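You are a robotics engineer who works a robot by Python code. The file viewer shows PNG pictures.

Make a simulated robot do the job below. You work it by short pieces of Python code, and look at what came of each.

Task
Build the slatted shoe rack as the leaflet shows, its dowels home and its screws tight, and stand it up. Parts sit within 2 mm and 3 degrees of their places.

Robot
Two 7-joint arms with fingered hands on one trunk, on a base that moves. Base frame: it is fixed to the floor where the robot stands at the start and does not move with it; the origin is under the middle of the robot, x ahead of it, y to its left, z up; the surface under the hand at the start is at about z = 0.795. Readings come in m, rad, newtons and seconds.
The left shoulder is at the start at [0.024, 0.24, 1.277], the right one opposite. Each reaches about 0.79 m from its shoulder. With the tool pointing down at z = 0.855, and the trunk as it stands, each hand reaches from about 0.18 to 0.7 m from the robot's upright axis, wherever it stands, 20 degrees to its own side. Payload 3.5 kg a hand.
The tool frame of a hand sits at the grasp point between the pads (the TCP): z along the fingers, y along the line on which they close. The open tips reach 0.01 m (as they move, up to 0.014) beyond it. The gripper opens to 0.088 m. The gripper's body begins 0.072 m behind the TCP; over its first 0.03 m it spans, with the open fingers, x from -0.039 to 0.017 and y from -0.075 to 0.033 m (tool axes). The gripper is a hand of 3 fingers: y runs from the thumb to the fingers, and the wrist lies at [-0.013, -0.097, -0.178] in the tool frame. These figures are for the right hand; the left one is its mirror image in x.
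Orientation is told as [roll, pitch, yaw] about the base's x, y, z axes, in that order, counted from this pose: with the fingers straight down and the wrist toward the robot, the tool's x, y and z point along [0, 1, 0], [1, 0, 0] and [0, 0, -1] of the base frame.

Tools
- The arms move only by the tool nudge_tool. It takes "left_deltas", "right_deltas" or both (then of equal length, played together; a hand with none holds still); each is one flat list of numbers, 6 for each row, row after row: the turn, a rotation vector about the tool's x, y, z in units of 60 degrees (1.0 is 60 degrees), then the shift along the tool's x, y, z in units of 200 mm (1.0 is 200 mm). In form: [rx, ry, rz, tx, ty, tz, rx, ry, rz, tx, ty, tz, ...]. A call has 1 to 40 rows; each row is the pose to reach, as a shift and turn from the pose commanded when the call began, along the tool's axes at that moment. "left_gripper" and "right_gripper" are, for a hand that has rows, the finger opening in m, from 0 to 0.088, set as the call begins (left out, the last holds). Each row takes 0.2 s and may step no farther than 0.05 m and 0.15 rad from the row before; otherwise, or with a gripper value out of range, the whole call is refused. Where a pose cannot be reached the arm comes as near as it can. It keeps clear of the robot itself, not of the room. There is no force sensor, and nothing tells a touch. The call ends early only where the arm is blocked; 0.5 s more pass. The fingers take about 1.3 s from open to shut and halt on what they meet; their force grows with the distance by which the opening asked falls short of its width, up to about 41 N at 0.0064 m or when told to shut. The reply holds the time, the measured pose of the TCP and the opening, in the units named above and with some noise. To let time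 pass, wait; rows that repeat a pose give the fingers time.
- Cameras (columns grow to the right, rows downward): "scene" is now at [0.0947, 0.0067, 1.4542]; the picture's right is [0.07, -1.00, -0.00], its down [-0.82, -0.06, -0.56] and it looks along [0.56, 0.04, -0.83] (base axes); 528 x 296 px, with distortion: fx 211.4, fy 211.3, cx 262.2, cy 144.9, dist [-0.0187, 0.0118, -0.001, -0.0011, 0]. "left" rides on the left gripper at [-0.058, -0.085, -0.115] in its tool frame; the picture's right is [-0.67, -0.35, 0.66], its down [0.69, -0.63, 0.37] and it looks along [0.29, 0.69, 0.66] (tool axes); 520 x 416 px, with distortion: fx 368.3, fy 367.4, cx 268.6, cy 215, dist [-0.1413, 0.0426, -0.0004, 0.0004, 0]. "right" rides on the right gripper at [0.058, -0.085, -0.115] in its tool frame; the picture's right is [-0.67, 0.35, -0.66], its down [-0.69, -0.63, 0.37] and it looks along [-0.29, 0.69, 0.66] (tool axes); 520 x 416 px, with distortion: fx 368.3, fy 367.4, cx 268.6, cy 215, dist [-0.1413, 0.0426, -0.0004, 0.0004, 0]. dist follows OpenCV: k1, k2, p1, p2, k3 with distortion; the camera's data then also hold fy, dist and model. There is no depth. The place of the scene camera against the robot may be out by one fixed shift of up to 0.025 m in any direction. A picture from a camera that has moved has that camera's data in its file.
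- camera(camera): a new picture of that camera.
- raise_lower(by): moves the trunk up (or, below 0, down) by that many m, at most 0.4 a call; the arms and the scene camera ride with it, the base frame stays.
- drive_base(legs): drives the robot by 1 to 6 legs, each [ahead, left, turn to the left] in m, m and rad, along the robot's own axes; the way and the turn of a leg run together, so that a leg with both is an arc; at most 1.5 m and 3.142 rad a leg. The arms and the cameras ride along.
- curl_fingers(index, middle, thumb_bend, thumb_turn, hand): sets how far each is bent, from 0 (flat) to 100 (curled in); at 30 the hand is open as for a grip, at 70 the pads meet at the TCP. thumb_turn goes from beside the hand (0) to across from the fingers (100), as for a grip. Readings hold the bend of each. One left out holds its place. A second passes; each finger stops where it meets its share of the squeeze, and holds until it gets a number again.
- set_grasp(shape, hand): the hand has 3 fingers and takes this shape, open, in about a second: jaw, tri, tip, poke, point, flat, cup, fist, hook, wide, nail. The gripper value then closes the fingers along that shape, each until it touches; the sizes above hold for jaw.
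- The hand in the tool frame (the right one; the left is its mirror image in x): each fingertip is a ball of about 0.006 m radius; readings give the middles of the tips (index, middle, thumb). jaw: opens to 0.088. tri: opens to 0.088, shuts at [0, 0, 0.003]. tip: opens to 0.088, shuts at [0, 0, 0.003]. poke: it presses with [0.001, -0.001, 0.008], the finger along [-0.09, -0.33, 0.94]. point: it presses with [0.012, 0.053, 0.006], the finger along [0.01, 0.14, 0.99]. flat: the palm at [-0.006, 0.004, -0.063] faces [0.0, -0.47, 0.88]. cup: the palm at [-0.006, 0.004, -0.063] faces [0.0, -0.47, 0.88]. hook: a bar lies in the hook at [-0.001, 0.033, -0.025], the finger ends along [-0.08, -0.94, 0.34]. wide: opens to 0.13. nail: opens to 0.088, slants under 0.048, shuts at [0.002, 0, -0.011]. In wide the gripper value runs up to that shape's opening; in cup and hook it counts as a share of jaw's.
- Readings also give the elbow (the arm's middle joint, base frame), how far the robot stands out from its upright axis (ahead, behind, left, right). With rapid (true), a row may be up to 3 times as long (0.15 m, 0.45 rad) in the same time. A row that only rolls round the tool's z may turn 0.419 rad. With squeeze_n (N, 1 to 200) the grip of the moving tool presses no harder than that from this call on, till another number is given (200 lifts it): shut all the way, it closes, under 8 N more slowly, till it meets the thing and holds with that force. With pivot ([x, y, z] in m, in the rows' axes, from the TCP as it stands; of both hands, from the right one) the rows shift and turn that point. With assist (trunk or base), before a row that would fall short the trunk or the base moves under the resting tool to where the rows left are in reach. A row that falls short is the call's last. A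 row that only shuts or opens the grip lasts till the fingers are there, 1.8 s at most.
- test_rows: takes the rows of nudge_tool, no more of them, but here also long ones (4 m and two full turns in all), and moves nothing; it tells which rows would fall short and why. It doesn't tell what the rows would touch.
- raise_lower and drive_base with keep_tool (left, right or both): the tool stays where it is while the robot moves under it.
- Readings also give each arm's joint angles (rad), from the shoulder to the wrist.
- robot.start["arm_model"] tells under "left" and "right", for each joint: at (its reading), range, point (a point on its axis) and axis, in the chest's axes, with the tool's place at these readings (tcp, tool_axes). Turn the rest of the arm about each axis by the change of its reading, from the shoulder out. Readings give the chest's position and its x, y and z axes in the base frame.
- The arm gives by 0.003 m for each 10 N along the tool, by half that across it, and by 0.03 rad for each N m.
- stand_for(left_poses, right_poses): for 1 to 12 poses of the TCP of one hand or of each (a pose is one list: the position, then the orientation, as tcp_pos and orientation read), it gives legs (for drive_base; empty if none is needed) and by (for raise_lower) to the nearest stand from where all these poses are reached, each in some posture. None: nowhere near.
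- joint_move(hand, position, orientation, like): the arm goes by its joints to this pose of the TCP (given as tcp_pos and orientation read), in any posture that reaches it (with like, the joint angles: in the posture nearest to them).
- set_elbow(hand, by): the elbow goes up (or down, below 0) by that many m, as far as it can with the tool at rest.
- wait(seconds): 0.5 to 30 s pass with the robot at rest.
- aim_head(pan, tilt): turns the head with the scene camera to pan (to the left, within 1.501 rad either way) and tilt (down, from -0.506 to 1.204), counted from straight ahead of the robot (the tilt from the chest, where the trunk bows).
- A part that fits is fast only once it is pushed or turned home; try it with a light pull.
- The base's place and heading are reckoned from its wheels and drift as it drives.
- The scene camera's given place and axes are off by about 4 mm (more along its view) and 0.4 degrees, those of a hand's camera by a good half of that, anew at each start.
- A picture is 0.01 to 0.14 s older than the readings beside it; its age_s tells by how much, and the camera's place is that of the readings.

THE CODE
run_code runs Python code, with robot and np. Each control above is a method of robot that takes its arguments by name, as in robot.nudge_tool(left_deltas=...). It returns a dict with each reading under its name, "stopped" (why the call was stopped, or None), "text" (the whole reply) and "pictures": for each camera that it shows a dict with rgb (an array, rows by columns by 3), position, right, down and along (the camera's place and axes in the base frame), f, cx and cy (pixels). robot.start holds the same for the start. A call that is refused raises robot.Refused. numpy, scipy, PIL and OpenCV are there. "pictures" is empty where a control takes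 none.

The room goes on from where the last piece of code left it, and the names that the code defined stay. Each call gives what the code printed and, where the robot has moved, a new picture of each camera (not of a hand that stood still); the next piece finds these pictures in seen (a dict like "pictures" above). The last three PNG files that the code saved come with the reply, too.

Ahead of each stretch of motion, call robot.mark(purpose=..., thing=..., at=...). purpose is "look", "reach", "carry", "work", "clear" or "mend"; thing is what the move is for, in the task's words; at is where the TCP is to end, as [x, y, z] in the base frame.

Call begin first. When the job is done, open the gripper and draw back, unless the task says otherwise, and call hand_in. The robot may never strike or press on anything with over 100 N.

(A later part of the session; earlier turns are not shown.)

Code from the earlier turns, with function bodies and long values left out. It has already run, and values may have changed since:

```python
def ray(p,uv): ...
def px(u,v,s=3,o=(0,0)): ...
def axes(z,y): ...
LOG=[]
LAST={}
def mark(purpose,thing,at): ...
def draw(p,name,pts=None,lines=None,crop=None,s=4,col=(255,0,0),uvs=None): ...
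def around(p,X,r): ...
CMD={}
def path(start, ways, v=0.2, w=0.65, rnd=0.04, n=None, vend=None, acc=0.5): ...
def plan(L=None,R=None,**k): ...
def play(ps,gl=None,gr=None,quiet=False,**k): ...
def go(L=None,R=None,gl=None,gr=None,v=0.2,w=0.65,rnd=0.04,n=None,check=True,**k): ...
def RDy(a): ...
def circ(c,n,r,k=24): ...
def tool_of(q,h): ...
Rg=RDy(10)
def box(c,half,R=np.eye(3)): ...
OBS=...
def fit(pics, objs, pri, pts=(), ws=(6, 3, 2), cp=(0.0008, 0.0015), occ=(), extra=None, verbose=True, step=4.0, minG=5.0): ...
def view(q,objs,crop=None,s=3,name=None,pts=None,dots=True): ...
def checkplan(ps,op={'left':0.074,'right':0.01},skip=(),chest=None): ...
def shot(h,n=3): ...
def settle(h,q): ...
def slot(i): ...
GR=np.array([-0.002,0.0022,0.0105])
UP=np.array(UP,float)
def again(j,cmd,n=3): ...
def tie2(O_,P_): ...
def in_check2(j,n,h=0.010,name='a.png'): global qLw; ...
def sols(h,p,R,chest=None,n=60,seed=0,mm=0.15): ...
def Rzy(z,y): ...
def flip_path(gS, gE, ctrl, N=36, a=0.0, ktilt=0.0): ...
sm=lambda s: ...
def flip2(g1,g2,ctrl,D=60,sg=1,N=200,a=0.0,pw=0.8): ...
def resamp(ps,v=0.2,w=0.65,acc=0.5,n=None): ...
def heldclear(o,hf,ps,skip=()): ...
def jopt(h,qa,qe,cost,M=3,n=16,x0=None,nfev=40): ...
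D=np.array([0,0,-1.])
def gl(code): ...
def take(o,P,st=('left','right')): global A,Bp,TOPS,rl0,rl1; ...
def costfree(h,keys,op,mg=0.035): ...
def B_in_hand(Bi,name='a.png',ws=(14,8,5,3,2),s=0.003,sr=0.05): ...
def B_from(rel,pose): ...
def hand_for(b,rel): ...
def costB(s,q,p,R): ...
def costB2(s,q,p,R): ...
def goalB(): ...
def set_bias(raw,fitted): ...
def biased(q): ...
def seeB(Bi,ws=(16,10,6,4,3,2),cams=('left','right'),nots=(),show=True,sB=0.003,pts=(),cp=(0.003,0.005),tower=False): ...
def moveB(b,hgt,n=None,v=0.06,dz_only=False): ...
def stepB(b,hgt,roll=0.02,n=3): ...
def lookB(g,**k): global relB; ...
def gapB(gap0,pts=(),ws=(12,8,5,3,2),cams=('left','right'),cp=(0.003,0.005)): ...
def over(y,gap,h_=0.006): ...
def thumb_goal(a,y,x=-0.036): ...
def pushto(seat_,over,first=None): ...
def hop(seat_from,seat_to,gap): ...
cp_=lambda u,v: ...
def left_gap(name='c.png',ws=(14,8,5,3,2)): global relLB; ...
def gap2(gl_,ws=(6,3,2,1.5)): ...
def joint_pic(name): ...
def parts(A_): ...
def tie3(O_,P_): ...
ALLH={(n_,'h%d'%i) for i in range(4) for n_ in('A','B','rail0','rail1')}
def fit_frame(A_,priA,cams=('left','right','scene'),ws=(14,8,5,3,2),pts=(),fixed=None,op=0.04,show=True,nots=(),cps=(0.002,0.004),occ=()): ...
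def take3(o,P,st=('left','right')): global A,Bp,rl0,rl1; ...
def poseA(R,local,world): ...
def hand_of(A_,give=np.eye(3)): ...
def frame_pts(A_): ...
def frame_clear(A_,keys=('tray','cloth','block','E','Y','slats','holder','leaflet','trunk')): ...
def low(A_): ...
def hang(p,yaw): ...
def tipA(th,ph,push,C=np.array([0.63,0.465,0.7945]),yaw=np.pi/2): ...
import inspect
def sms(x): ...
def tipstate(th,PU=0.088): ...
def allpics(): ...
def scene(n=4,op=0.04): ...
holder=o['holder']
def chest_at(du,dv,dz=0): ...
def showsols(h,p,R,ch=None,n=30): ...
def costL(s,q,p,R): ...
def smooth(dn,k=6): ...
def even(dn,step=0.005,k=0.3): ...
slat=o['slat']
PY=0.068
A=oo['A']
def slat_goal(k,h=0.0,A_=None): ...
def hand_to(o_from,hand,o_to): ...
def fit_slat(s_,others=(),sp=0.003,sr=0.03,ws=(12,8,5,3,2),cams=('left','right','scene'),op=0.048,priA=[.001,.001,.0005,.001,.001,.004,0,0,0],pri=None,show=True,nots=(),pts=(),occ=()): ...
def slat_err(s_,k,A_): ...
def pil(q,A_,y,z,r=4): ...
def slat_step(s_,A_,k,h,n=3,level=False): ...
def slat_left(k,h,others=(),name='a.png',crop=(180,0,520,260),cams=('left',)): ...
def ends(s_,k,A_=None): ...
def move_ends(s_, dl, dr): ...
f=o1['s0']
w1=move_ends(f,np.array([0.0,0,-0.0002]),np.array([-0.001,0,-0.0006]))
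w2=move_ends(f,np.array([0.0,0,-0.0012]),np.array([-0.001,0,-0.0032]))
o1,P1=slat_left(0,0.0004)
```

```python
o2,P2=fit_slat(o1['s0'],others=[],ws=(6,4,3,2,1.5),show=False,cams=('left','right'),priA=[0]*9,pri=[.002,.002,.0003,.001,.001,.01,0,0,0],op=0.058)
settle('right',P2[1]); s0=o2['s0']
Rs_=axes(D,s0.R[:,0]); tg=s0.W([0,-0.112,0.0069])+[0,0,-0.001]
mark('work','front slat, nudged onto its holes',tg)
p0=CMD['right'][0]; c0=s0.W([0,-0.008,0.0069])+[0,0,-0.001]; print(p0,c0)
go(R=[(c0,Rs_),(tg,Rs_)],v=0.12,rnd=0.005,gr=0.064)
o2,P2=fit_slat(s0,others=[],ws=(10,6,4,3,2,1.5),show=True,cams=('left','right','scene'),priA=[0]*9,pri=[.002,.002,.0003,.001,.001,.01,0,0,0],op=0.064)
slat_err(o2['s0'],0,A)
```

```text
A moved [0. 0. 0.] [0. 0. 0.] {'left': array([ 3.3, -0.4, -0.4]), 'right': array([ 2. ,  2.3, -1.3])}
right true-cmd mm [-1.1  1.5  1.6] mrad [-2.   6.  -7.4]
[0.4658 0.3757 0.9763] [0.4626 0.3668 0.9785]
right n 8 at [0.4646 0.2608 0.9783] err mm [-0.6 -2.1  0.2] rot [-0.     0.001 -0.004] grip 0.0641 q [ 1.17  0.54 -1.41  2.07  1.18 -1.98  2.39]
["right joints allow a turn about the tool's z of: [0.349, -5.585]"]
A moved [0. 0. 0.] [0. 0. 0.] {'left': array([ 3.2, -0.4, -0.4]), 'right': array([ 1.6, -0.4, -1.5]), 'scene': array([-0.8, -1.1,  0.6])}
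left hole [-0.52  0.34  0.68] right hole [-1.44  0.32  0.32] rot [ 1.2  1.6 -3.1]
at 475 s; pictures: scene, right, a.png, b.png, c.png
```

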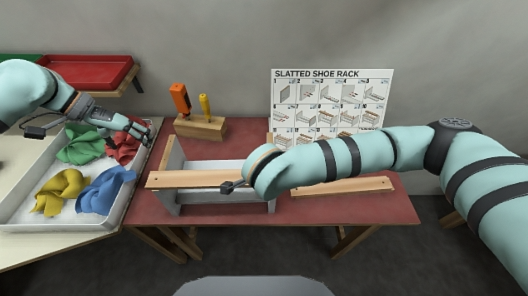

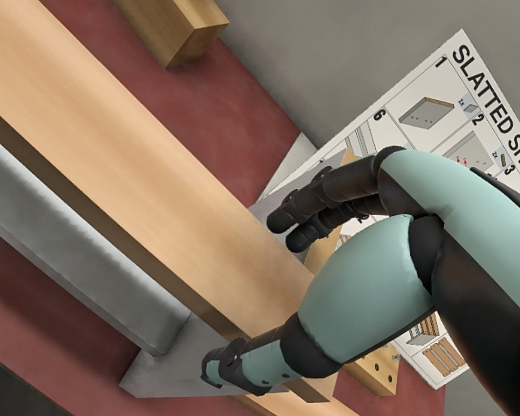

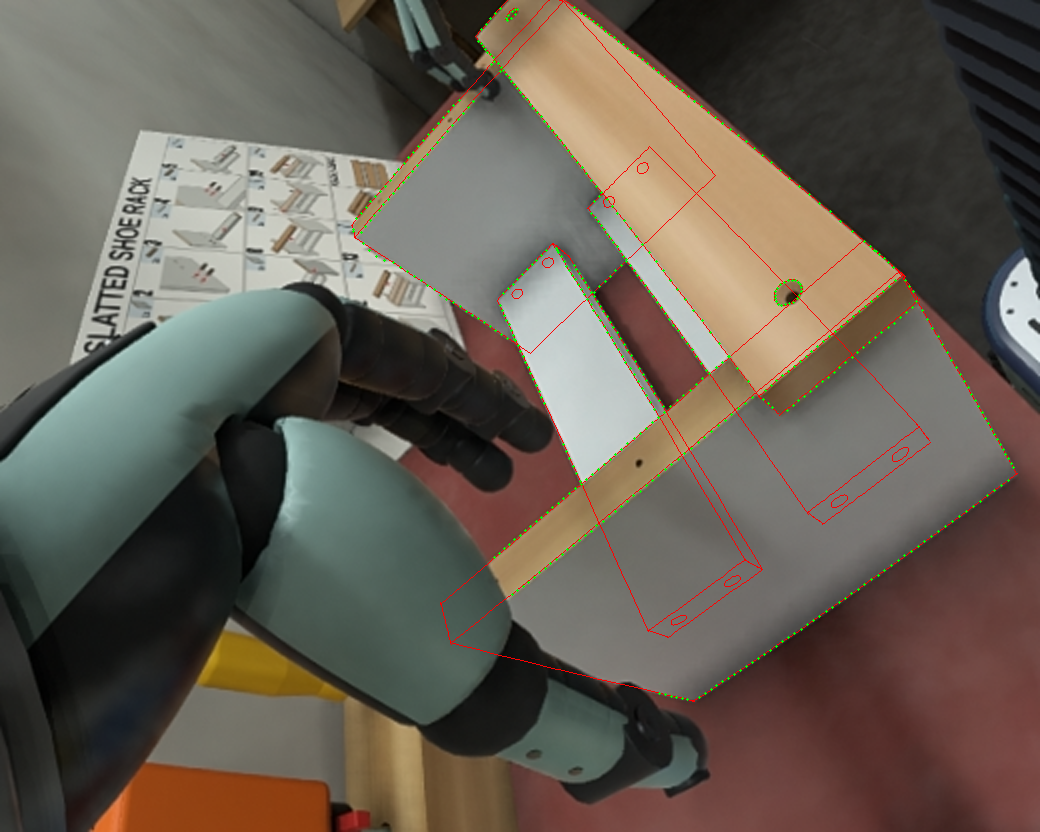

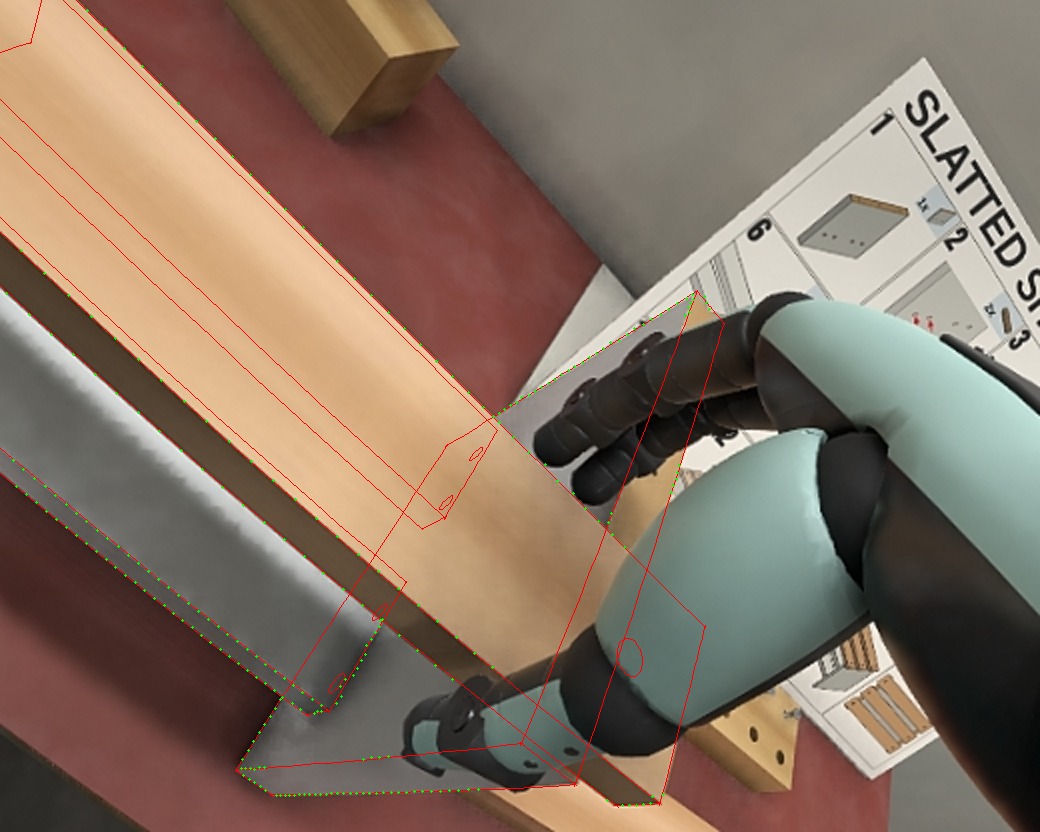

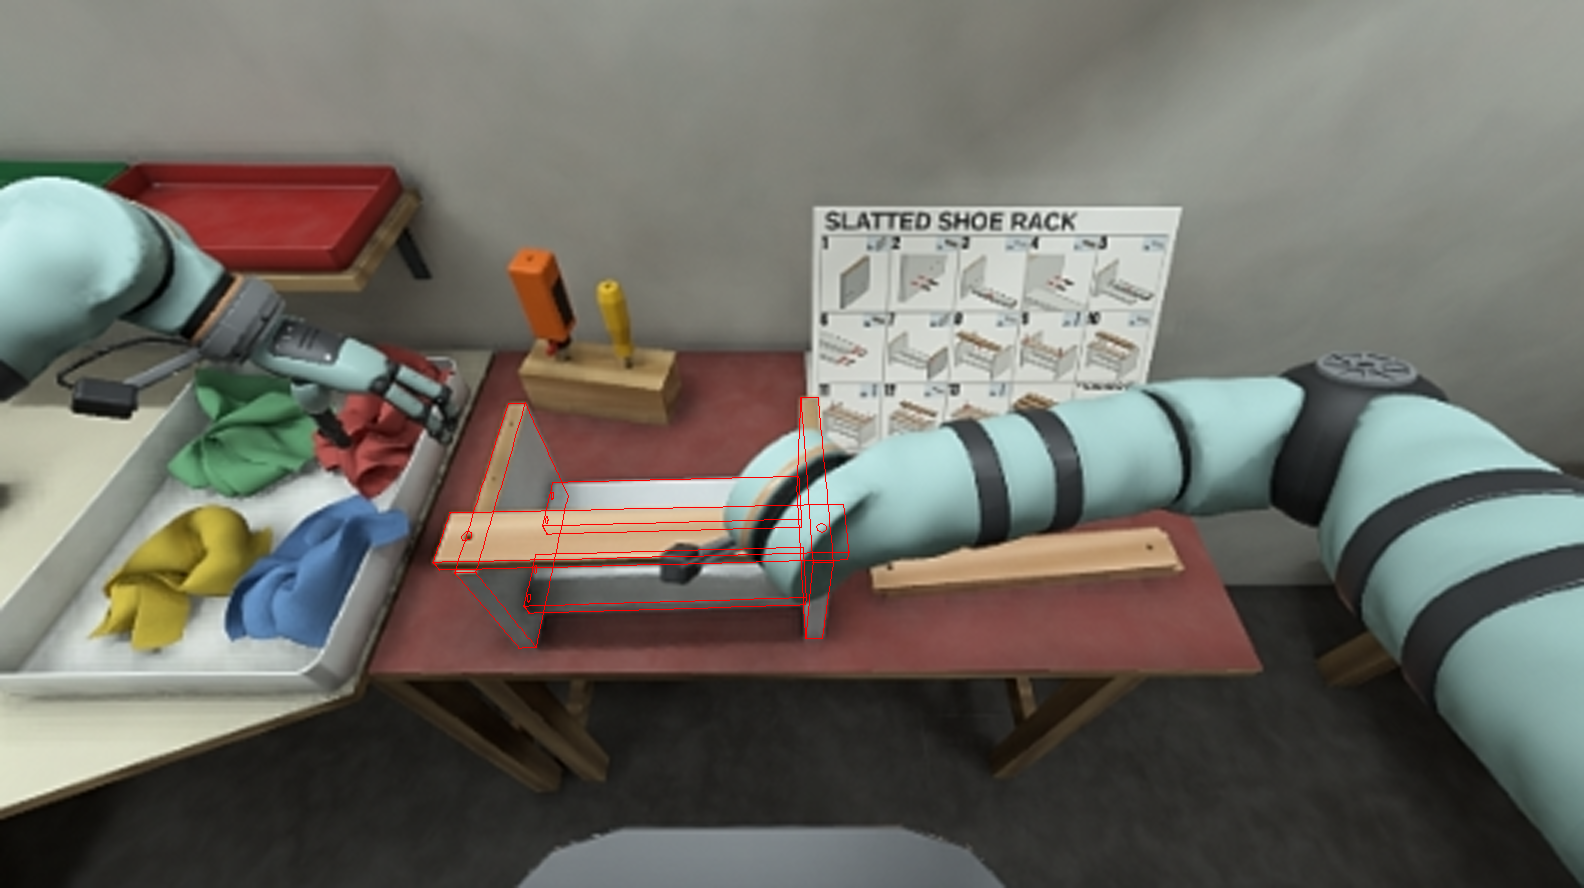

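```python
settle('right',P2[1]); s0=o2['s0']; p0,R0=CMD['right']
th_=p0+R0@np.array(LAST['right_fingertips'][2]); loc=(th_-s0.p)@s0.R; print(loc*1e3)
gap=-loc[0]-0.024-0.006; print(gap)
go(R=[(p0+s0.R[:,0]*(gap+0.0011),R0)],v=0.015)
o1,P1=slat_left(0,0.0004)
```

```text
right true-cmd mm [-0.3 -3.9 -0.4] mrad [ 2.6  1.9 -3.8]
[ -37.6393 -116.1507    3.1535]
0.007639313370256256
right n 6 at [0.4739 0.2627 0.9792] err mm [0.2 3.6 1.5] rot [-0.002  0.001 -0.004] grip 0.0641 q [ 1.18  0.54 -1.4   2.04  1.17 -1.95  2.35]
["right joints allow a turn about the tool's z of: [0.349, -5.585]"]
A moved [0. 0. 0.] [0. 0. 0.] {'left': array([ 3.3, -0.4, -0.5])}
left hole [-0.48  0.25  0.48] right hole [-1.36  0.23  0.19] rot [ 1.  -0.2 -3. ]
at 476 s; pictures: scene, right, a.png
```

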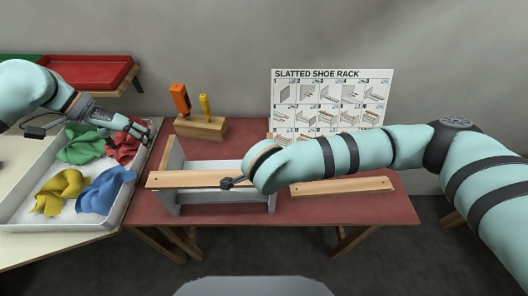

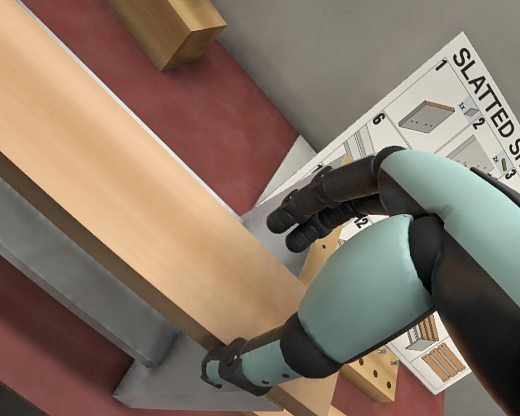

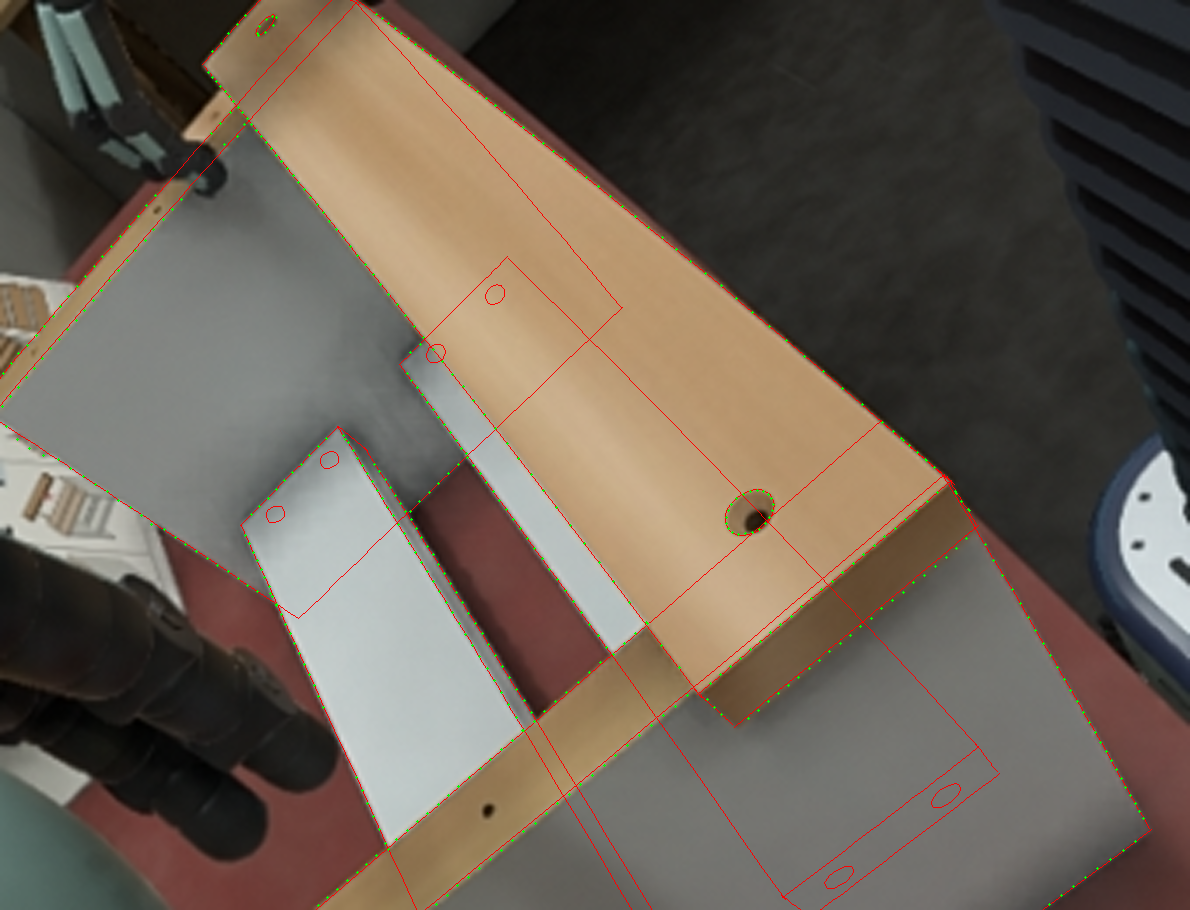

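```python
def nudge_u(d,n=2):
    p0,R0=CMD['right']; play({'right':path((p0,R0),[(p0+s0.R[:,0]*d,R0)],n=n)},quiet=True)
nudge_u(0.0012)
o2,P2=fit_slat(s0,others=[],ws=(5,3,2,1.5),show=False,cams=('left','right'),priA=[0]*9,pri=[.002,.002,.0003,.001,.001,.01,0,0,0],op=0.064)
slat_err(o2['s0'],0,A); t=tool_of(P2[1],'right'); print(((t[0]+t[1]@np.array(LAST['right_fingertips'][2])-o2['s0'].p)@o2['s0'].R*1e3).round(1),LAST['right_fingertips'])
view(P2[1],o2,crop=(150,280,330,416),s=5,name='a.png')
```

```text
["right joints allow a turn about the tool's z of: [0.349, -5.585]"]
A moved [0. 0. 0.] [0. 0. 0.] {'left': array([ 3.2, -0.4, -0.4]), 'right': array([ 1.2,  1.2, -1.1])}
left hole [-0.49  0.31  0.61] right hole [-0.55  0.31  0.34] rot [ 0.9  1.3 -0.2]
[ -28.7 -114.5    4.1] [[0.0046, 0.0365, 0.0025], [-0.0093, 0.0369, 0.0035], [-0.0004, -0.0374, 0.0024]]
at 477 s; pictures: scene, a.png
```

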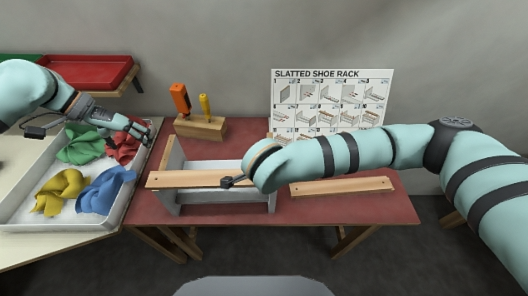

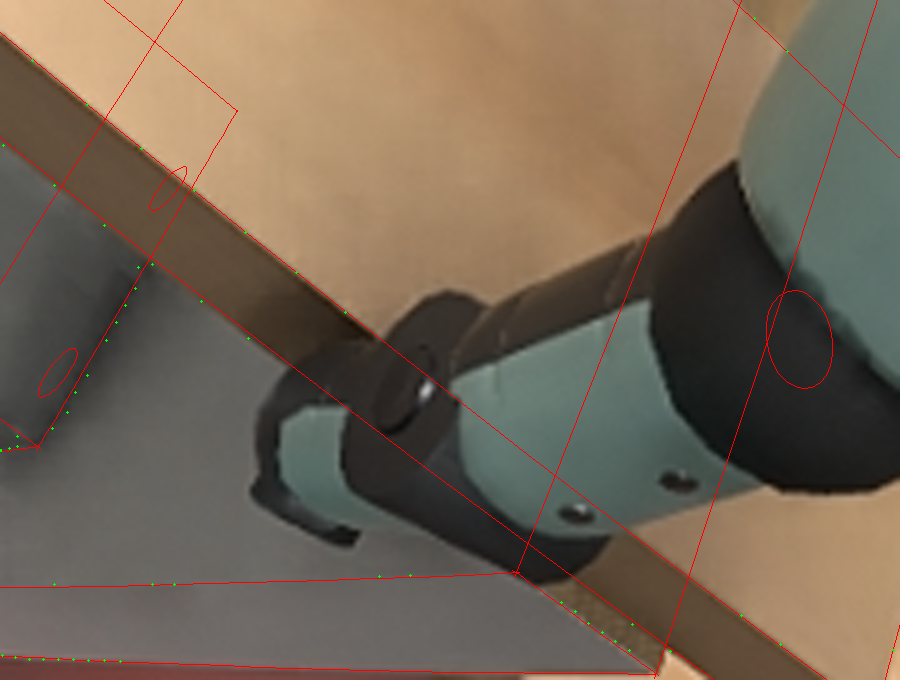

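```python
s0=o2['s0']; settle('right',P2[1]); SL={0:s0}; OBS['s0']=s0.box()
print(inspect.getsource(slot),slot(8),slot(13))
slat.p[2]=0.8162; OBS['slats']=box([0.52,-0.005,0.809],[0.027,0.18,0.0145],slat.R)
p0,R0=CMD['right']; tg=slot(8)-Rg@GR+[0,0,0.02]
ps=plan(R=[(p0+[-0.004,0,0.035],R0),(np.array([0.56,0.14,1.01]),RDy(6)),(tg+[-0.005,0,0.05],Rg),(tg,Rg)],v=0.22,rnd=0.05)
checkplan(ps,op={'left':0.07,'right':0.03})
```

```text
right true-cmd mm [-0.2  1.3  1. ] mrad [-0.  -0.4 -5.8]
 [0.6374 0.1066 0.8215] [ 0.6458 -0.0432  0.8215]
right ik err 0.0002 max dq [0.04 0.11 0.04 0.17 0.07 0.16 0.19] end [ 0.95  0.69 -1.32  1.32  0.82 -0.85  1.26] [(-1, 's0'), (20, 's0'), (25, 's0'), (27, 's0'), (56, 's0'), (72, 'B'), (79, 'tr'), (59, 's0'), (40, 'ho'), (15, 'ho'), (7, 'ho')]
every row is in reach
at 477 s; pictures: scene
```

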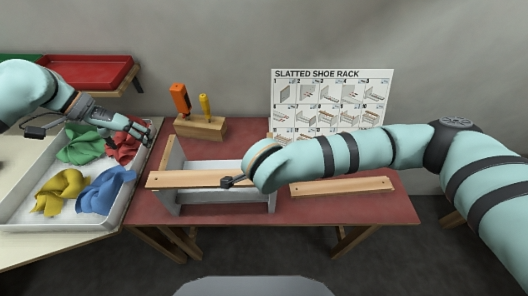

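```python
tg=slot(8)-Rg@GR+[0,0,0.03]
ps=plan(R=[(p0+[-0.005,0,0.003],R0),(p0+[-0.005,0,0.04],R0),(np.array([0.56,0.135,1.01]),RDy(6)),(tg+[-0.005,0,0.05],Rg),(tg,Rg)],v=0.22,rnd=0.05)
checkplan(ps,op={'left':0.07,'right':0.064})
mark('reach','screw',tg-[0,0,0.03])
play(ps)
slat.skip=set()
def see_holder(name='a.png',crop=(100,100,460,380),s=3.5):
    global holder
    q=shot('right',3); q['not']=ALLH
    o,P=fit([q],[holder],{'holder':[.002,.002,0,0,0,.01,0,0,0]},ws=(8,5,3,2),cp=(0.002,0.003),step=4,pts=[(0,(lambda O,i=i:O['holder'].W([-0.015,0.09-0.03*i,0.0135] if i<7 else [0.015,0.09,0.0135])),uv) for i,uv in holder_blobs(q)],verbose=False)
    print('holder moved',((o['holder'].p-holder.p)*1e3).round(1))
    holder=o['holder']; settle('right',P[0]); view(P[0],o,crop=crop,s=s,name=name,pts=[slot(i) for i in range(14)]); return P[0]
def holder_blobs(q): return []
qH=see_holder()
```

```text
right ik err 0.0002 max dq [0.04 0.12 0.04 0.17 0.08 0.17 0.19] end [ 0.96  0.71 -1.31  1.35  0.84 -0.88  1.26] [(4, 's0'), (23, 's0'), (29, 's0'), (28, 's0'), (48, 's0'), (72, 'B'), (79, 'tr'), (67, 's0'), (51, 'ho'), (26, 'ho'), (17, 'ho')]
every row is in reach
right n 11 at [0.6343 0.1082 0.8625] err mm [-0.6  0.1  0.5] rot [-0.002  0.001 -0.001] grip 0.0644 q [ 0.95  0.71 -1.3   1.37  0.84 -0.91  1.27]
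["right joints allow a turn about the tool's z of: [1.745, -0.349]"]
holder moved [-0.4 -1.5  0. ]
right true-cmd mm [-1.4  0.  -2. ] mrad [ 0.4  2.8 -0.7]
at 480 s; pictures: scene, right, a.png
```

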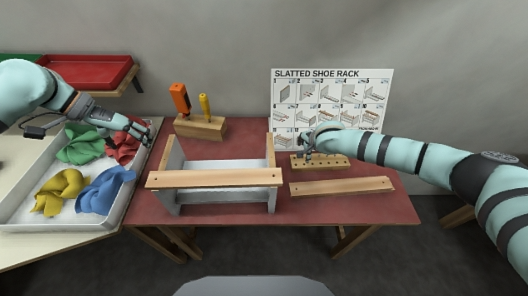

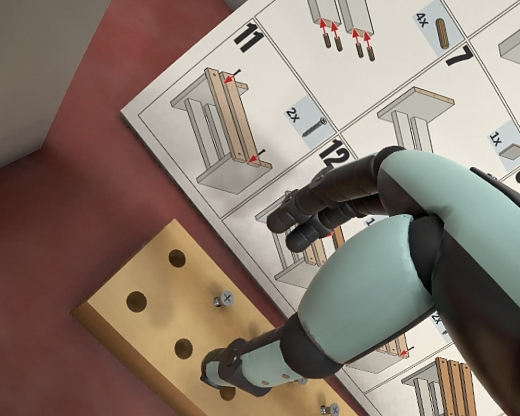

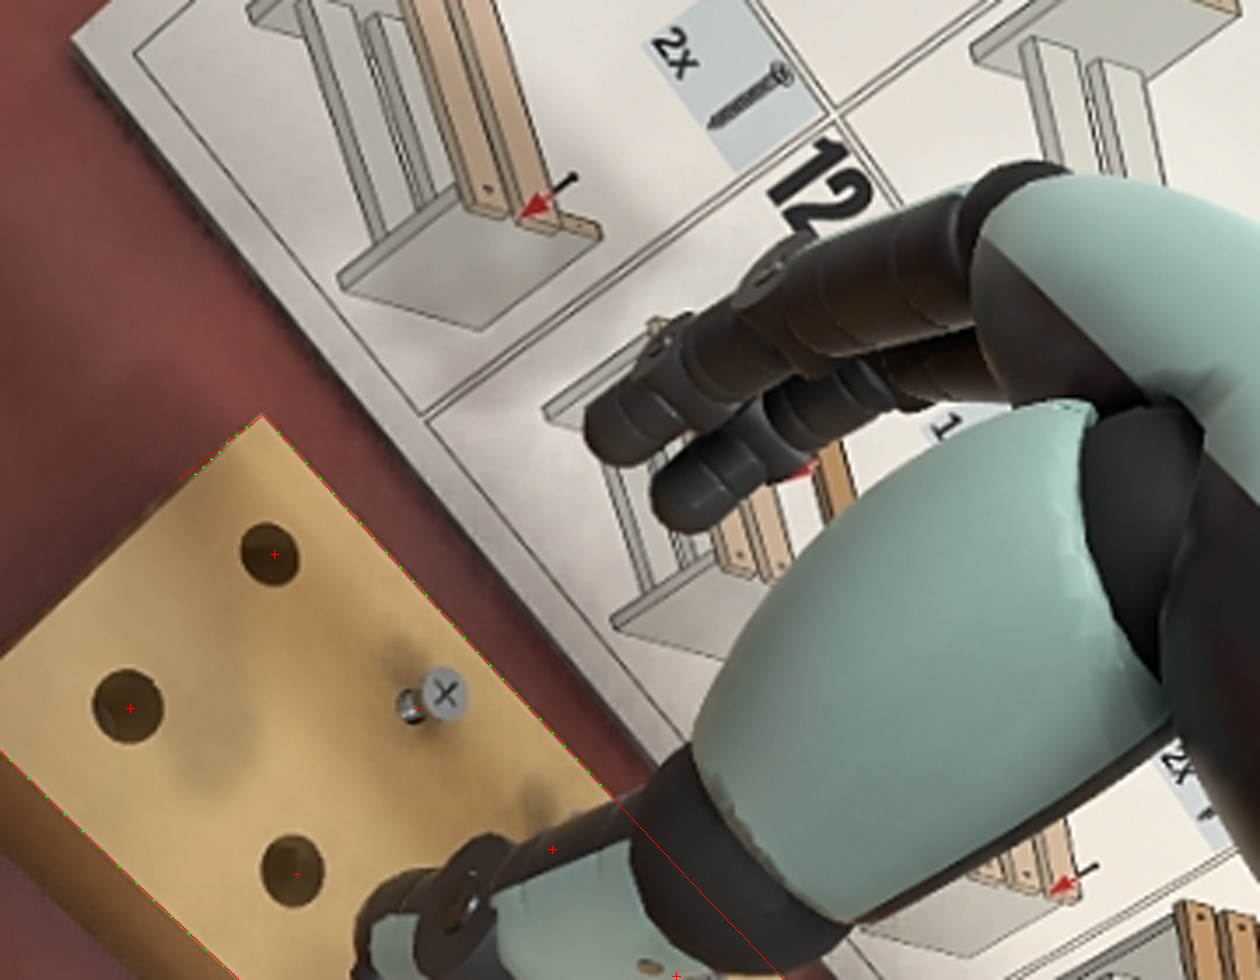

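```python
holder.holes=[([-0.015,0.09-0.03*i,0],[0,0,1],0.0043) for i in range(7)]+[([0.015,0.09,0],[0,0,1],0.0043)]
qH=see_holder()
X8=slot(8); uvh=px(446,694,s=3.5,o=(100,100))
d=ray(qH,uvh)[0]; t=np.linalg.lstsq(np.c_[d,-UP],X8-qH['position'],rcond=None)[0]; print(t, qH['position']+t[0]*d-X8)
hh=t[1]
draw(qH,'b.png',crop=around(qH,X8+[0,0,0.005],20),s=22,lines=[circ(X8+[0,0,hh],UP,0.0035),circ(X8,UP,0.0025)])
draw(qH,'c.png',crop=(270,90,350,160),s=12)
```

```text
holder moved [-0.4 -0.5  0. ]
right true-cmd mm [-0.5 -1.   0.4] mrad [-0.3  6.7 -0.7]
[0.1812 0.0079] [0.     0.0001 0.0079]
at 480 s; pictures: a.png, b.png, c.png
```

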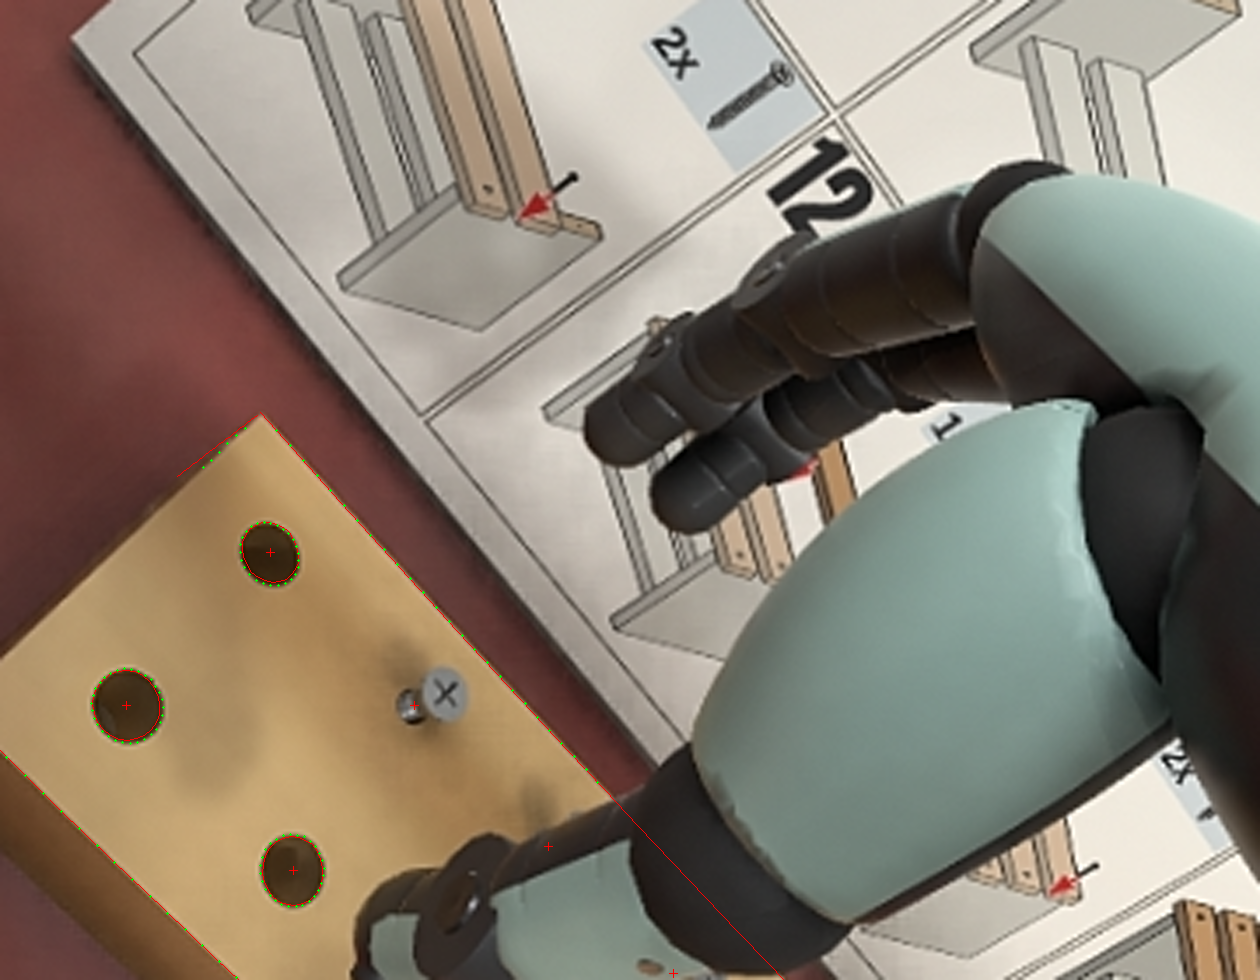

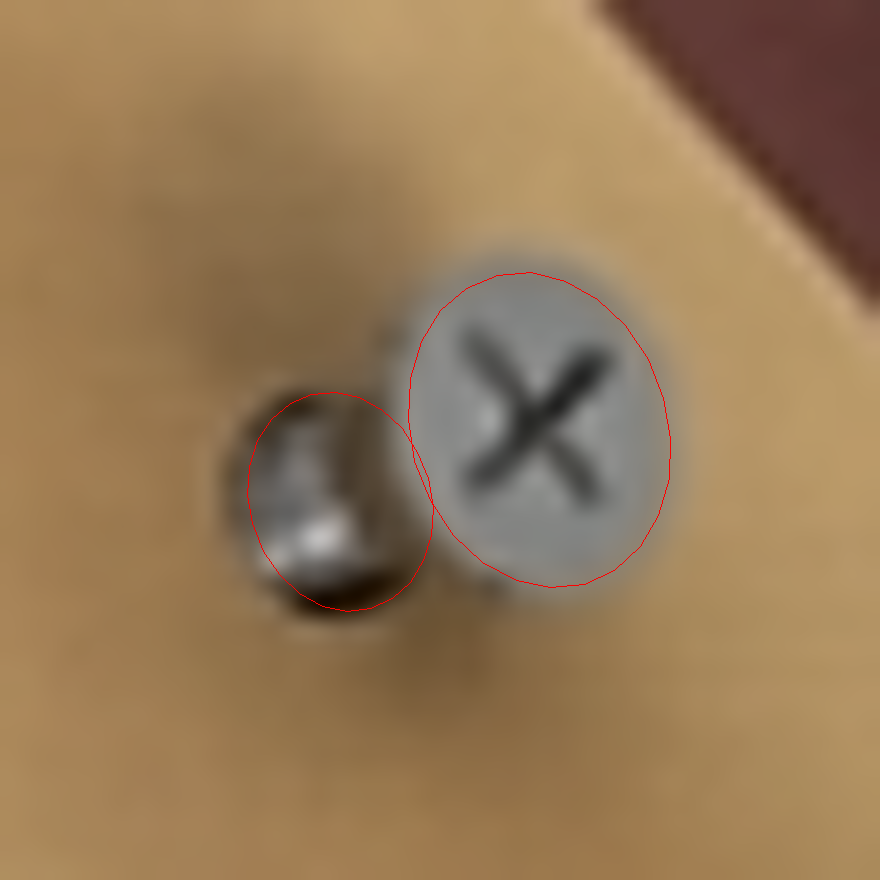

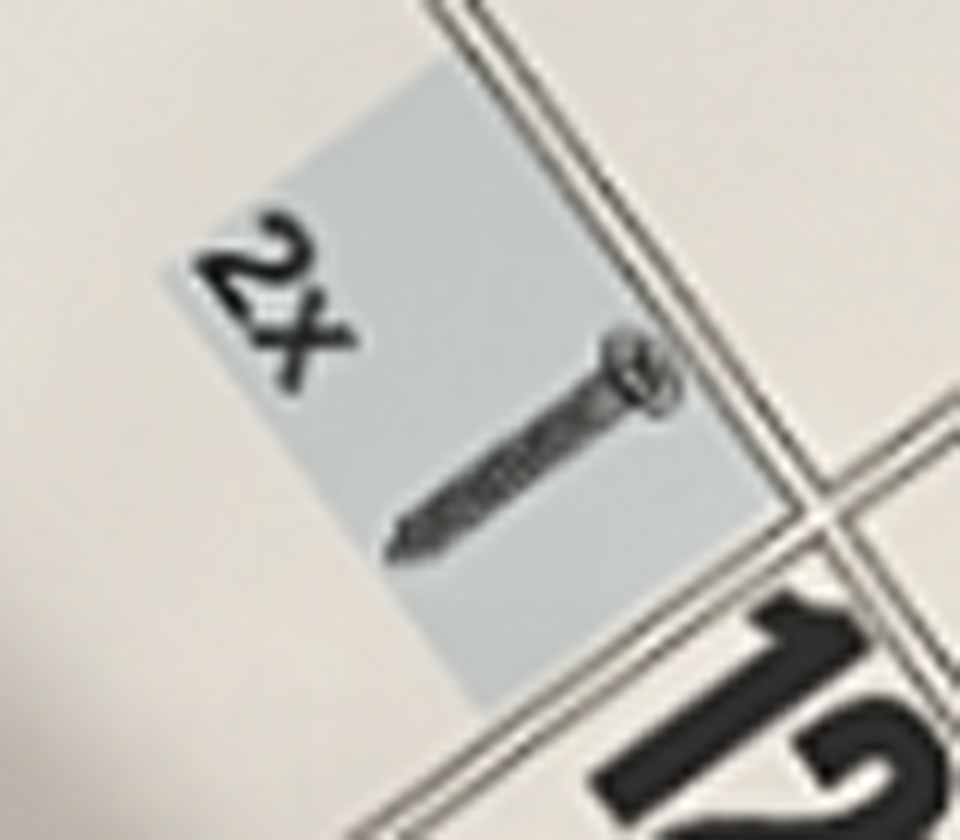

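```python
last=None
for r_ in LOG:
    w=r_.get('right_grip_width')
    if w is not None and w<0.02:
        k=(r_['right_shape'],round(w,3))
        if k!=last: print(r_['clock'],r_['right_shape'],w,r_['right_bend'],r_['right_fingertips'])
        last=k
```

```text
.0145 [63.0, 62.0, 63.0, 100.0] [[0.005, 0.0142, 0.0035], [-0.0089, 0.0138, 0.0034], [-0.0002, -0.0141, 0.0037]]
119.3 jaw 0.0167 [63.0, 62.0, 62.0, 100.0] [[0.005, 0.0142, 0.0035], [-0.0089, 0.0138, 0.0034], [-0.0008, -0.0151, 0.0024]]
121.5 jaw 0.0156 [63.0, 62.0, 63.0, 100.0] [[0.005, 0.0142, 0.0035], [-0.0089, 0.0138, 0.0034], [-0.0001, -0.0146, 0.0019]]
123.0 jaw 0.0194 [63.0, 62.0, 61.0, 100.0] [[0.005, 0.0142, 0.0035], [-0.0089, 0.0138, 0.0034], [-0.0001, -0.0139, 0.0012]]
123.9 jaw 0.0153 [61.0, 61.0, 61.0, 99.0] [[0.0059, 0.0167, 0.0044], [-0.0091, 0.0155, 0.0033], [0.0019, -0.0254, 0.005]]
125.1 jaw 0.0191 [61.0, 61.0, 61.0, 100.0] [[0.0059, 0.0167, 0.0044], [-0.0091, 0.0155, 0.0033], [-0.0003, -0.0149, 0.0016]]
126.5 jaw 0.0197 [61.0, 61.0, 62.0, 100.0] [[0.0059, 0.0167, 0.0044], [-0.0091, 0.0155, 0.0033], [-0.0005, -0.0134, 0.0023]]
127.6 jaw 0.0191 [61.0, 61.0, 61.0, 100.0] [[0.0059, 0.0167, 0.0044], [-0.0091, 0.0155, 0.0033], [-0.0014, -0.018, 0.003]]
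132.6 jaw 0.0179 [61.0, 61.0, 63.0, 100.0] [[0.0059, 0.0167, 0.0044], [-0.0091, 0.0155, 0.0033], [0.0009, -0.0158, 0.0034]]
135.7 jaw 0.0199 [61.0, 61.0, 62.0, 100.0] [[0.0059, 0.0167, 0.0044], [-0.0091, 0.0155, 0.0033], [0.0004, -0.0161, 0.0036]]
138.3 jaw 0.018 [61.0, 61.0, 62.0, 100.0] [[0.0059, 0.0167, 0.0044], [-0.0091, 0.0155, 0.0033], [0.0014, -0.0183, 0.0033]]
140.9 jaw 0.0192 [61.0, 61.0, 61.0, 100.0] [[0.0059, 0.0167, 0.0044], [-0.0091, 0.0155, 0.0033], [0.0, -0.0165, 0.003]]
157.2 jaw 0.0197 [61.0, 61.0, 61.0, 100.0] [[0.0059, 0.0167, 0.0044], [-0.0091, 0.0155, 0.0033], [-0.0005, -0.0174, 0.0025]]
159.5 jaw 0.0049 [71.0, 69.0, 67.0, 100.0] [[0.0045, 0.0052, 0.0031], [-0.0088, 0.0069, 0.0031], [-0.0005, -0.0076, 0.0022]]
162.2 jaw 0.0002 [70.0, 69.0, 69.0, 100.0] [[0.0052, 0.0055, 0.0042], [-0.0093, 0.0061, 0.0044], [-0.0002, -0.0095, 0.0029]]
175.3 jaw 0.0132 [62.0, 62.0, 64.0, 100.0] [[0.0053, 0.0139, 0.004], [-0.0101, 0.014, 0.0041], [0.0005, -0.0145, 0.0033]]
177.3 jaw 0.017 [62.0, 62.0, 62.0, 100.0] [[0.0053, 0.0139, 0.004], [-0.0101, 0.014, 0.0041], [-0.002, -0.0124, 0.0021]]
178.5 jaw 0.0134 [62.0, 62.0, 64.0, 100.0] [[0.0053, 0.0139, 0.004], [-0.0101, 0.014, 0.0041], [0.0007, -0.0147, 0.0029]]
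180.7 jaw 0.0136 [62.0, 62.0, 64.0, 100.0] [[0.0053, 0.0139, 0.004], [-0.0101, 0.014, 0.0041], [0.0003, -0.0141, 0.0026]]
183.0 jaw 0.004 [69.0, 69.0, 68.0, 100.0] [[0.0045, 0.0071, 0.0035], [-0.0087, 0.0079, 0.0029], [0.0004, -0.0076, 0.0019]]
186.5 jaw 0.0023 [70.0, 69.0, 69.0, 100.0] [[0.0045, 0.0071, 0.0035], [-0.0098, 0.0066, 0.0036], [-0.0009, -0.0069, 0.0018]]
187.4 jaw 0.0 [70.0, 69.0, 70.0, 100.0] [[0.005, 0.0058, 0.003], [-0.0098, 0.0066, 0.0036], [-0.0003, -0.0065, 0.003]]
191.2 jaw 0.0155 [63.0, 63.0, 64.0, 100.0] [[0.005, 0.0136, 0.0035], [-0.0095, 0.0142, 0.0026], [0.0007, -0.0156, 0.0031]]
192.8 jaw 0.0189 [63.0, 63.0, 61.0, 100.0] [[0.005, 0.0136, 0.0035], [-0.0095, 0.0142, 0.0026], [-0.0006, -0.0143, 0.0026]]
194.1 jaw 0.0165 [63.0, 63.0, 63.0, 100.0] [[0.005, 0.0136, 0.0035], [-0.0095, 0.0142, 0.0026], [0.0001, -0.0153, 0.003]]
220.4 jaw 0.0155 [63.0, 63.0, 64.0, 100.0] [[0.005, 0.0136, 0.0035], [-0.0095, 0.0142, 0.0026], [-0.0009, -0.0148, 0.0033]]
221.9 jaw 0.0165 [63.0, 63.0, 63.0, 100.0] [[0.005, 0.0136, 0.0035], [-0.0095, 0.0142, 0.0026], [-0.0007, -0.0153, 0.0034]]
225.8 jaw 0.0179 [63.0, 63.0, 62.0, 100.0] [[0.005, 0.0136, 0.0035], [-0.0095, 0.0142, 0.0026], [-0.0001, -0.0147, 0.0016]]
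230.2 jaw 0.0187 [63.0, 63.0, 61.0, 100.0] [[0.005, 0.0136, 0.0035], [-0.0095, 0.0142, 0.0026], [-0.0007, -0.0149, 0.0019]]
233.2 jaw 0.015 [63.0, 63.0, 64.0, 100.0] [[0.005, 0.0136, 0.0035], [-0.0095, 0.0142, 0.0026], [-0.0007, -0.015, 0.0022]]
239.4 jaw 0.0052 [71.0, 68.0, 67.0, 100.0] [[0.0052, 0.0052, 0.0012], [-0.0095, 0.0086, 0.0041], [0.0005, -0.0073, 0.0025]]
245.0 jaw 0.0012 [70.0, 68.0, 70.0, 100.0] [[0.0048, 0.0049, 0.0025], [-0.0095, 0.0086, 0.0041], [-0.0001, -0.0075, 0.0027]]
252.0 jaw 0.0142 [63.0, 62.0, 65.0, 100.0] [[0.0044, 0.0136, 0.0031], [-0.0092, 0.0136, 0.005], [-0.0001, -0.015, 0.0038]]
254.5 jaw 0.015 [63.0, 62.0, 65.0, 100.0] [[0.0044, 0.0136, 0.0031], [-0.0092, 0.0136, 0.005], [0.0003, -0.0131, 0.003]]
255.7 jaw 0.0175 [63.0, 62.0, 61.0, 100.0] [[0.0044, 0.0136, 0.0031], [-0.0092, 0.0136, 0.005], [0.0016, -0.0149, 0.0019]]
259.7 jaw 0.0167 [63.0, 62.0, 62.0, 100.0] [[0.0044, 0.0136, 0.0031], [-0.0092, 0.0136, 0.005], [0.0008, -0.0146, 0.0017]]
262.3 jaw 0.0056 [70.0, 68.0, 68.0, 100.0] [[0.0054, 0.0068, 0.002], [-0.0095, 0.0084, 0.0031], [-0.0006, -0.0068, 0.0024]]
269.1 jaw 0.0043 [71.0, 69.0, 68.0, 100.0] [[0.0052, 0.0062, 0.0014], [-0.0103, 0.0073, 0.0028], [-0.0001, -0.0078, 0.0026]]
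270.7 jaw 0.0008 [70.0, 69.0, 69.0, 100.0] [[0.0051, 0.0067, 0.0026], [-0.0103, 0.0059, 0.0037], [0.0001, -0.0085, 0.003]]
273.4 jaw 0.0152 [63.0, 63.0, 63.0, 100.0] [[0.0044, 0.0147, 0.003], [-0.0094, 0.0133, 0.0033], [-0.0001, -0.0146, 0.0029]]
275.5 jaw 0.018 [63.0, 63.0, 62.0, 100.0] [[0.0044, 0.0147, 0.003], [-0.0094, 0.0133, 0.0033], [-0.0007, -0.0131, 0.0021]]
276.8 jaw 0.0174 [63.0, 63.0, 62.0, 100.0] [[0.0044, 0.0147, 0.003], [-0.0094, 0.0133, 0.0033], [0.0, -0.0154, 0.0021]]
283.1 jaw 0.0045 [70.0, 69.0, 67.0, 100.0] [[0.0048, 0.0046, 0.0032], [-0.0092, 0.0086, 0.0037], [-0.0002, -0.0075, 0.0019]]
288.1 jaw 0.0025 [71.0, 69.0, 68.0, 100.0] [[0.0049, 0.004, 0.0026], [-0.0096, 0.0069, 0.0026], [-0.0002, -0.0075, 0.0019]]
293.5 jaw 0.0175 [63.0, 64.0, 62.0, 100.0] [[0.0048, 0.0138, 0.004], [-0.0106, 0.0129, 0.003], [0.0003, -0.0148, 0.0021]]
297.7 jaw 0.0161 [63.0, 64.0, 63.0, 100.0] [[0.0048, 0.0138, 0.004], [-0.0106, 0.0129, 0.003], [0.0009, -0.0153, 0.0031]]
301.3 jaw 0.0197 [63.0, 64.0, 61.0, 100.0] [[0.0048, 0.0138, 0.004], [-0.0106, 0.0129, 0.003], [-0.0007, -0.0128, 0.0014]]
302.7 jaw 0.017 [63.0, 64.0, 62.0, 100.0] [[0.0048, 0.0138, 0.004], [-0.0106, 0.0129, 0.003], [0.0, -0.0149, 0.0034]]
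306.0 jaw 0.0194 [62.0, 61.0, 61.0, 100.0] [[0.0051, 0.0151, 0.0035], [-0.0098, 0.0159, 0.0037], [0.0004, -0.0172, 0.0027]]
309.4 jaw 0.0197 [62.0, 61.0, 60.0, 100.0] [[0.0051, 0.0151, 0.0035], [-0.0098, 0.0159, 0.0037], [-0.0002, -0.0169, 0.0032]]
310.7 jaw 0.0194 [62.0, 61.0, 61.0, 100.0] [[0.0051, 0.0151, 0.0035], [-0.0098, 0.0159, 0.0037], [-0.0004, -0.0161, 0.0015]]
312.4 jaw 0.0196 [62.0, 61.0, 60.0, 100.0] [[0.0051, 0.0151, 0.0035], [-0.0098, 0.0159, 0.0037], [-0.0006, -0.0173, 0.0021]]
315.8 jaw 0.0187 [62.0, 61.0, 61.0, 100.0] [[0.0051, 0.0151, 0.0035], [-0.0098, 0.0159, 0.0037], [-0.0003, -0.0174, 0.0025]]
323.0 jaw 0.0182 [62.0, 61.0, 63.0, 100.0] [[0.0051, 0.0151, 0.0035], [-0.0098, 0.0159, 0.0037], [-0.0005, -0.0139, 0.0018]]
328.7 jaw 0.019 [62.0, 61.0, 61.0, 100.0] [[0.0051, 0.0151, 0.0035], [-0.0098, 0.0159, 0.0037], [-0.0003, -0.016, 0.002]]
331.1 jaw 0.0041 [70.0, 70.0, 68.0, 100.0] [[0.0057, 0.0071, 0.0035], [-0.0092, 0.0071, 0.0033], [-0.0001, -0.0076, 0.002]]
341.0 jaw 0.0148 [63.0, 63.0, 63.0, 100.0] [[0.005, 0.0143, 0.0032], [-0.0096, 0.0135, 0.003], [-0.0001, -0.0147, 0.0019]]
343.6 jaw 0.0166 [63.0, 63.0, 63.0, 100.0] [[0.005, 0.0143, 0.0032], [-0.0096, 0.0135, 0.003], [-0.0009, -0.0134, 0.0018]]
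344.9 jaw 0.0144 [63.0, 63.0, 64.0, 100.0] [[0.005, 0.0143, 0.0032], [-0.0096, 0.0135, 0.003], [-0.0002, -0.0156, 0.0031]]
346.1 jaw 0.0147 [63.0, 63.0, 64.0, 100.0] [[0.005, 0.0143, 0.0032], [-0.0096, 0.0135, 0.003], [-0.0002, -0.0156, 0.0031]]
348.8 jaw 0.0113 [63.0, 63.0, 66.0, 97.0] [[0.0052, 0.0134, 0.0036], [-0.0091, 0.013, 0.0033], [0.0048, -0.0193, 0.005]]
350.2 jaw 0.0137 [63.0, 64.0, 64.0, 100.0] [[0.0052, 0.0134, 0.0036], [-0.0091, 0.013, 0.0033], [-0.0003, -0.015, 0.0029]]
386.5 jaw 0.0022 [70.0, 69.0, 69.0, 100.0] [[0.0051, 0.0066, 0.0033], [-0.0093, 0.007, 0.0027], [0.0001, -0.0068, 0.002]]
388.4 jaw 0.0002 [70.0, 69.0, 70.0, 100.0] [[0.0047, 0.0059, 0.0037], [-0.0093, 0.007, 0.0027], [-0.0013, -0.0066, 0.0033]]
392.9 jaw 0.0029 [72.0, 71.0, 73.0, 100.0] [[0.0052, 0.0003, 0.0009], [-0.0091, 0.004, 0.0011], [-0.0022, -0.0011, 0.0001]]
at 480 s; pictures: none, as the robot has not moved
```

```python
GS=np.array([-0.002,0.0012,0.0092])
tg=slot(8)-Rg@GS; mark('reach','screw',tg)
p0=CMD['right'][0]
ps={'right':path(CMD['right'],[(tg+[0,0,0.012],Rg),(tg+[0,0,0.001],Rg)],v=0.04,rnd=0.005)}
print(len(ps['right'])); play(ps,gr=0.016)
qH=see_holder(crop=(170,180,370,380),s=5); print(LAST['right_fingertips'],((slot(8)-CMD['right'][0])@Rg*1e3).round(1))
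```

```text
7
right n 7 at [0.6357 0.1089 0.8335] err mm [0.9 2.5 1.8] rot [-0.002  0.003 -0.001] grip 0.0157 q [ 0.93  0.66 -1.33  1.26  0.79 -0.82  1.25]
["right joints allow a turn about the tool's z of: [1.571, -0.349]"]
holder moved [-0.1  0.2  0. ]
right true-cmd mm [ 0.1  0.9 -0. ] mrad [-2.8  4.3 -1.2]
[[0.0052, 0.0145, 0.0029], [-0.0093, 0.0128, 0.0038], [0.0003, -0.0137, 0.002]] [-2.7  0.8 10.2]
at 482 s; pictures: scene, right, a.png
```

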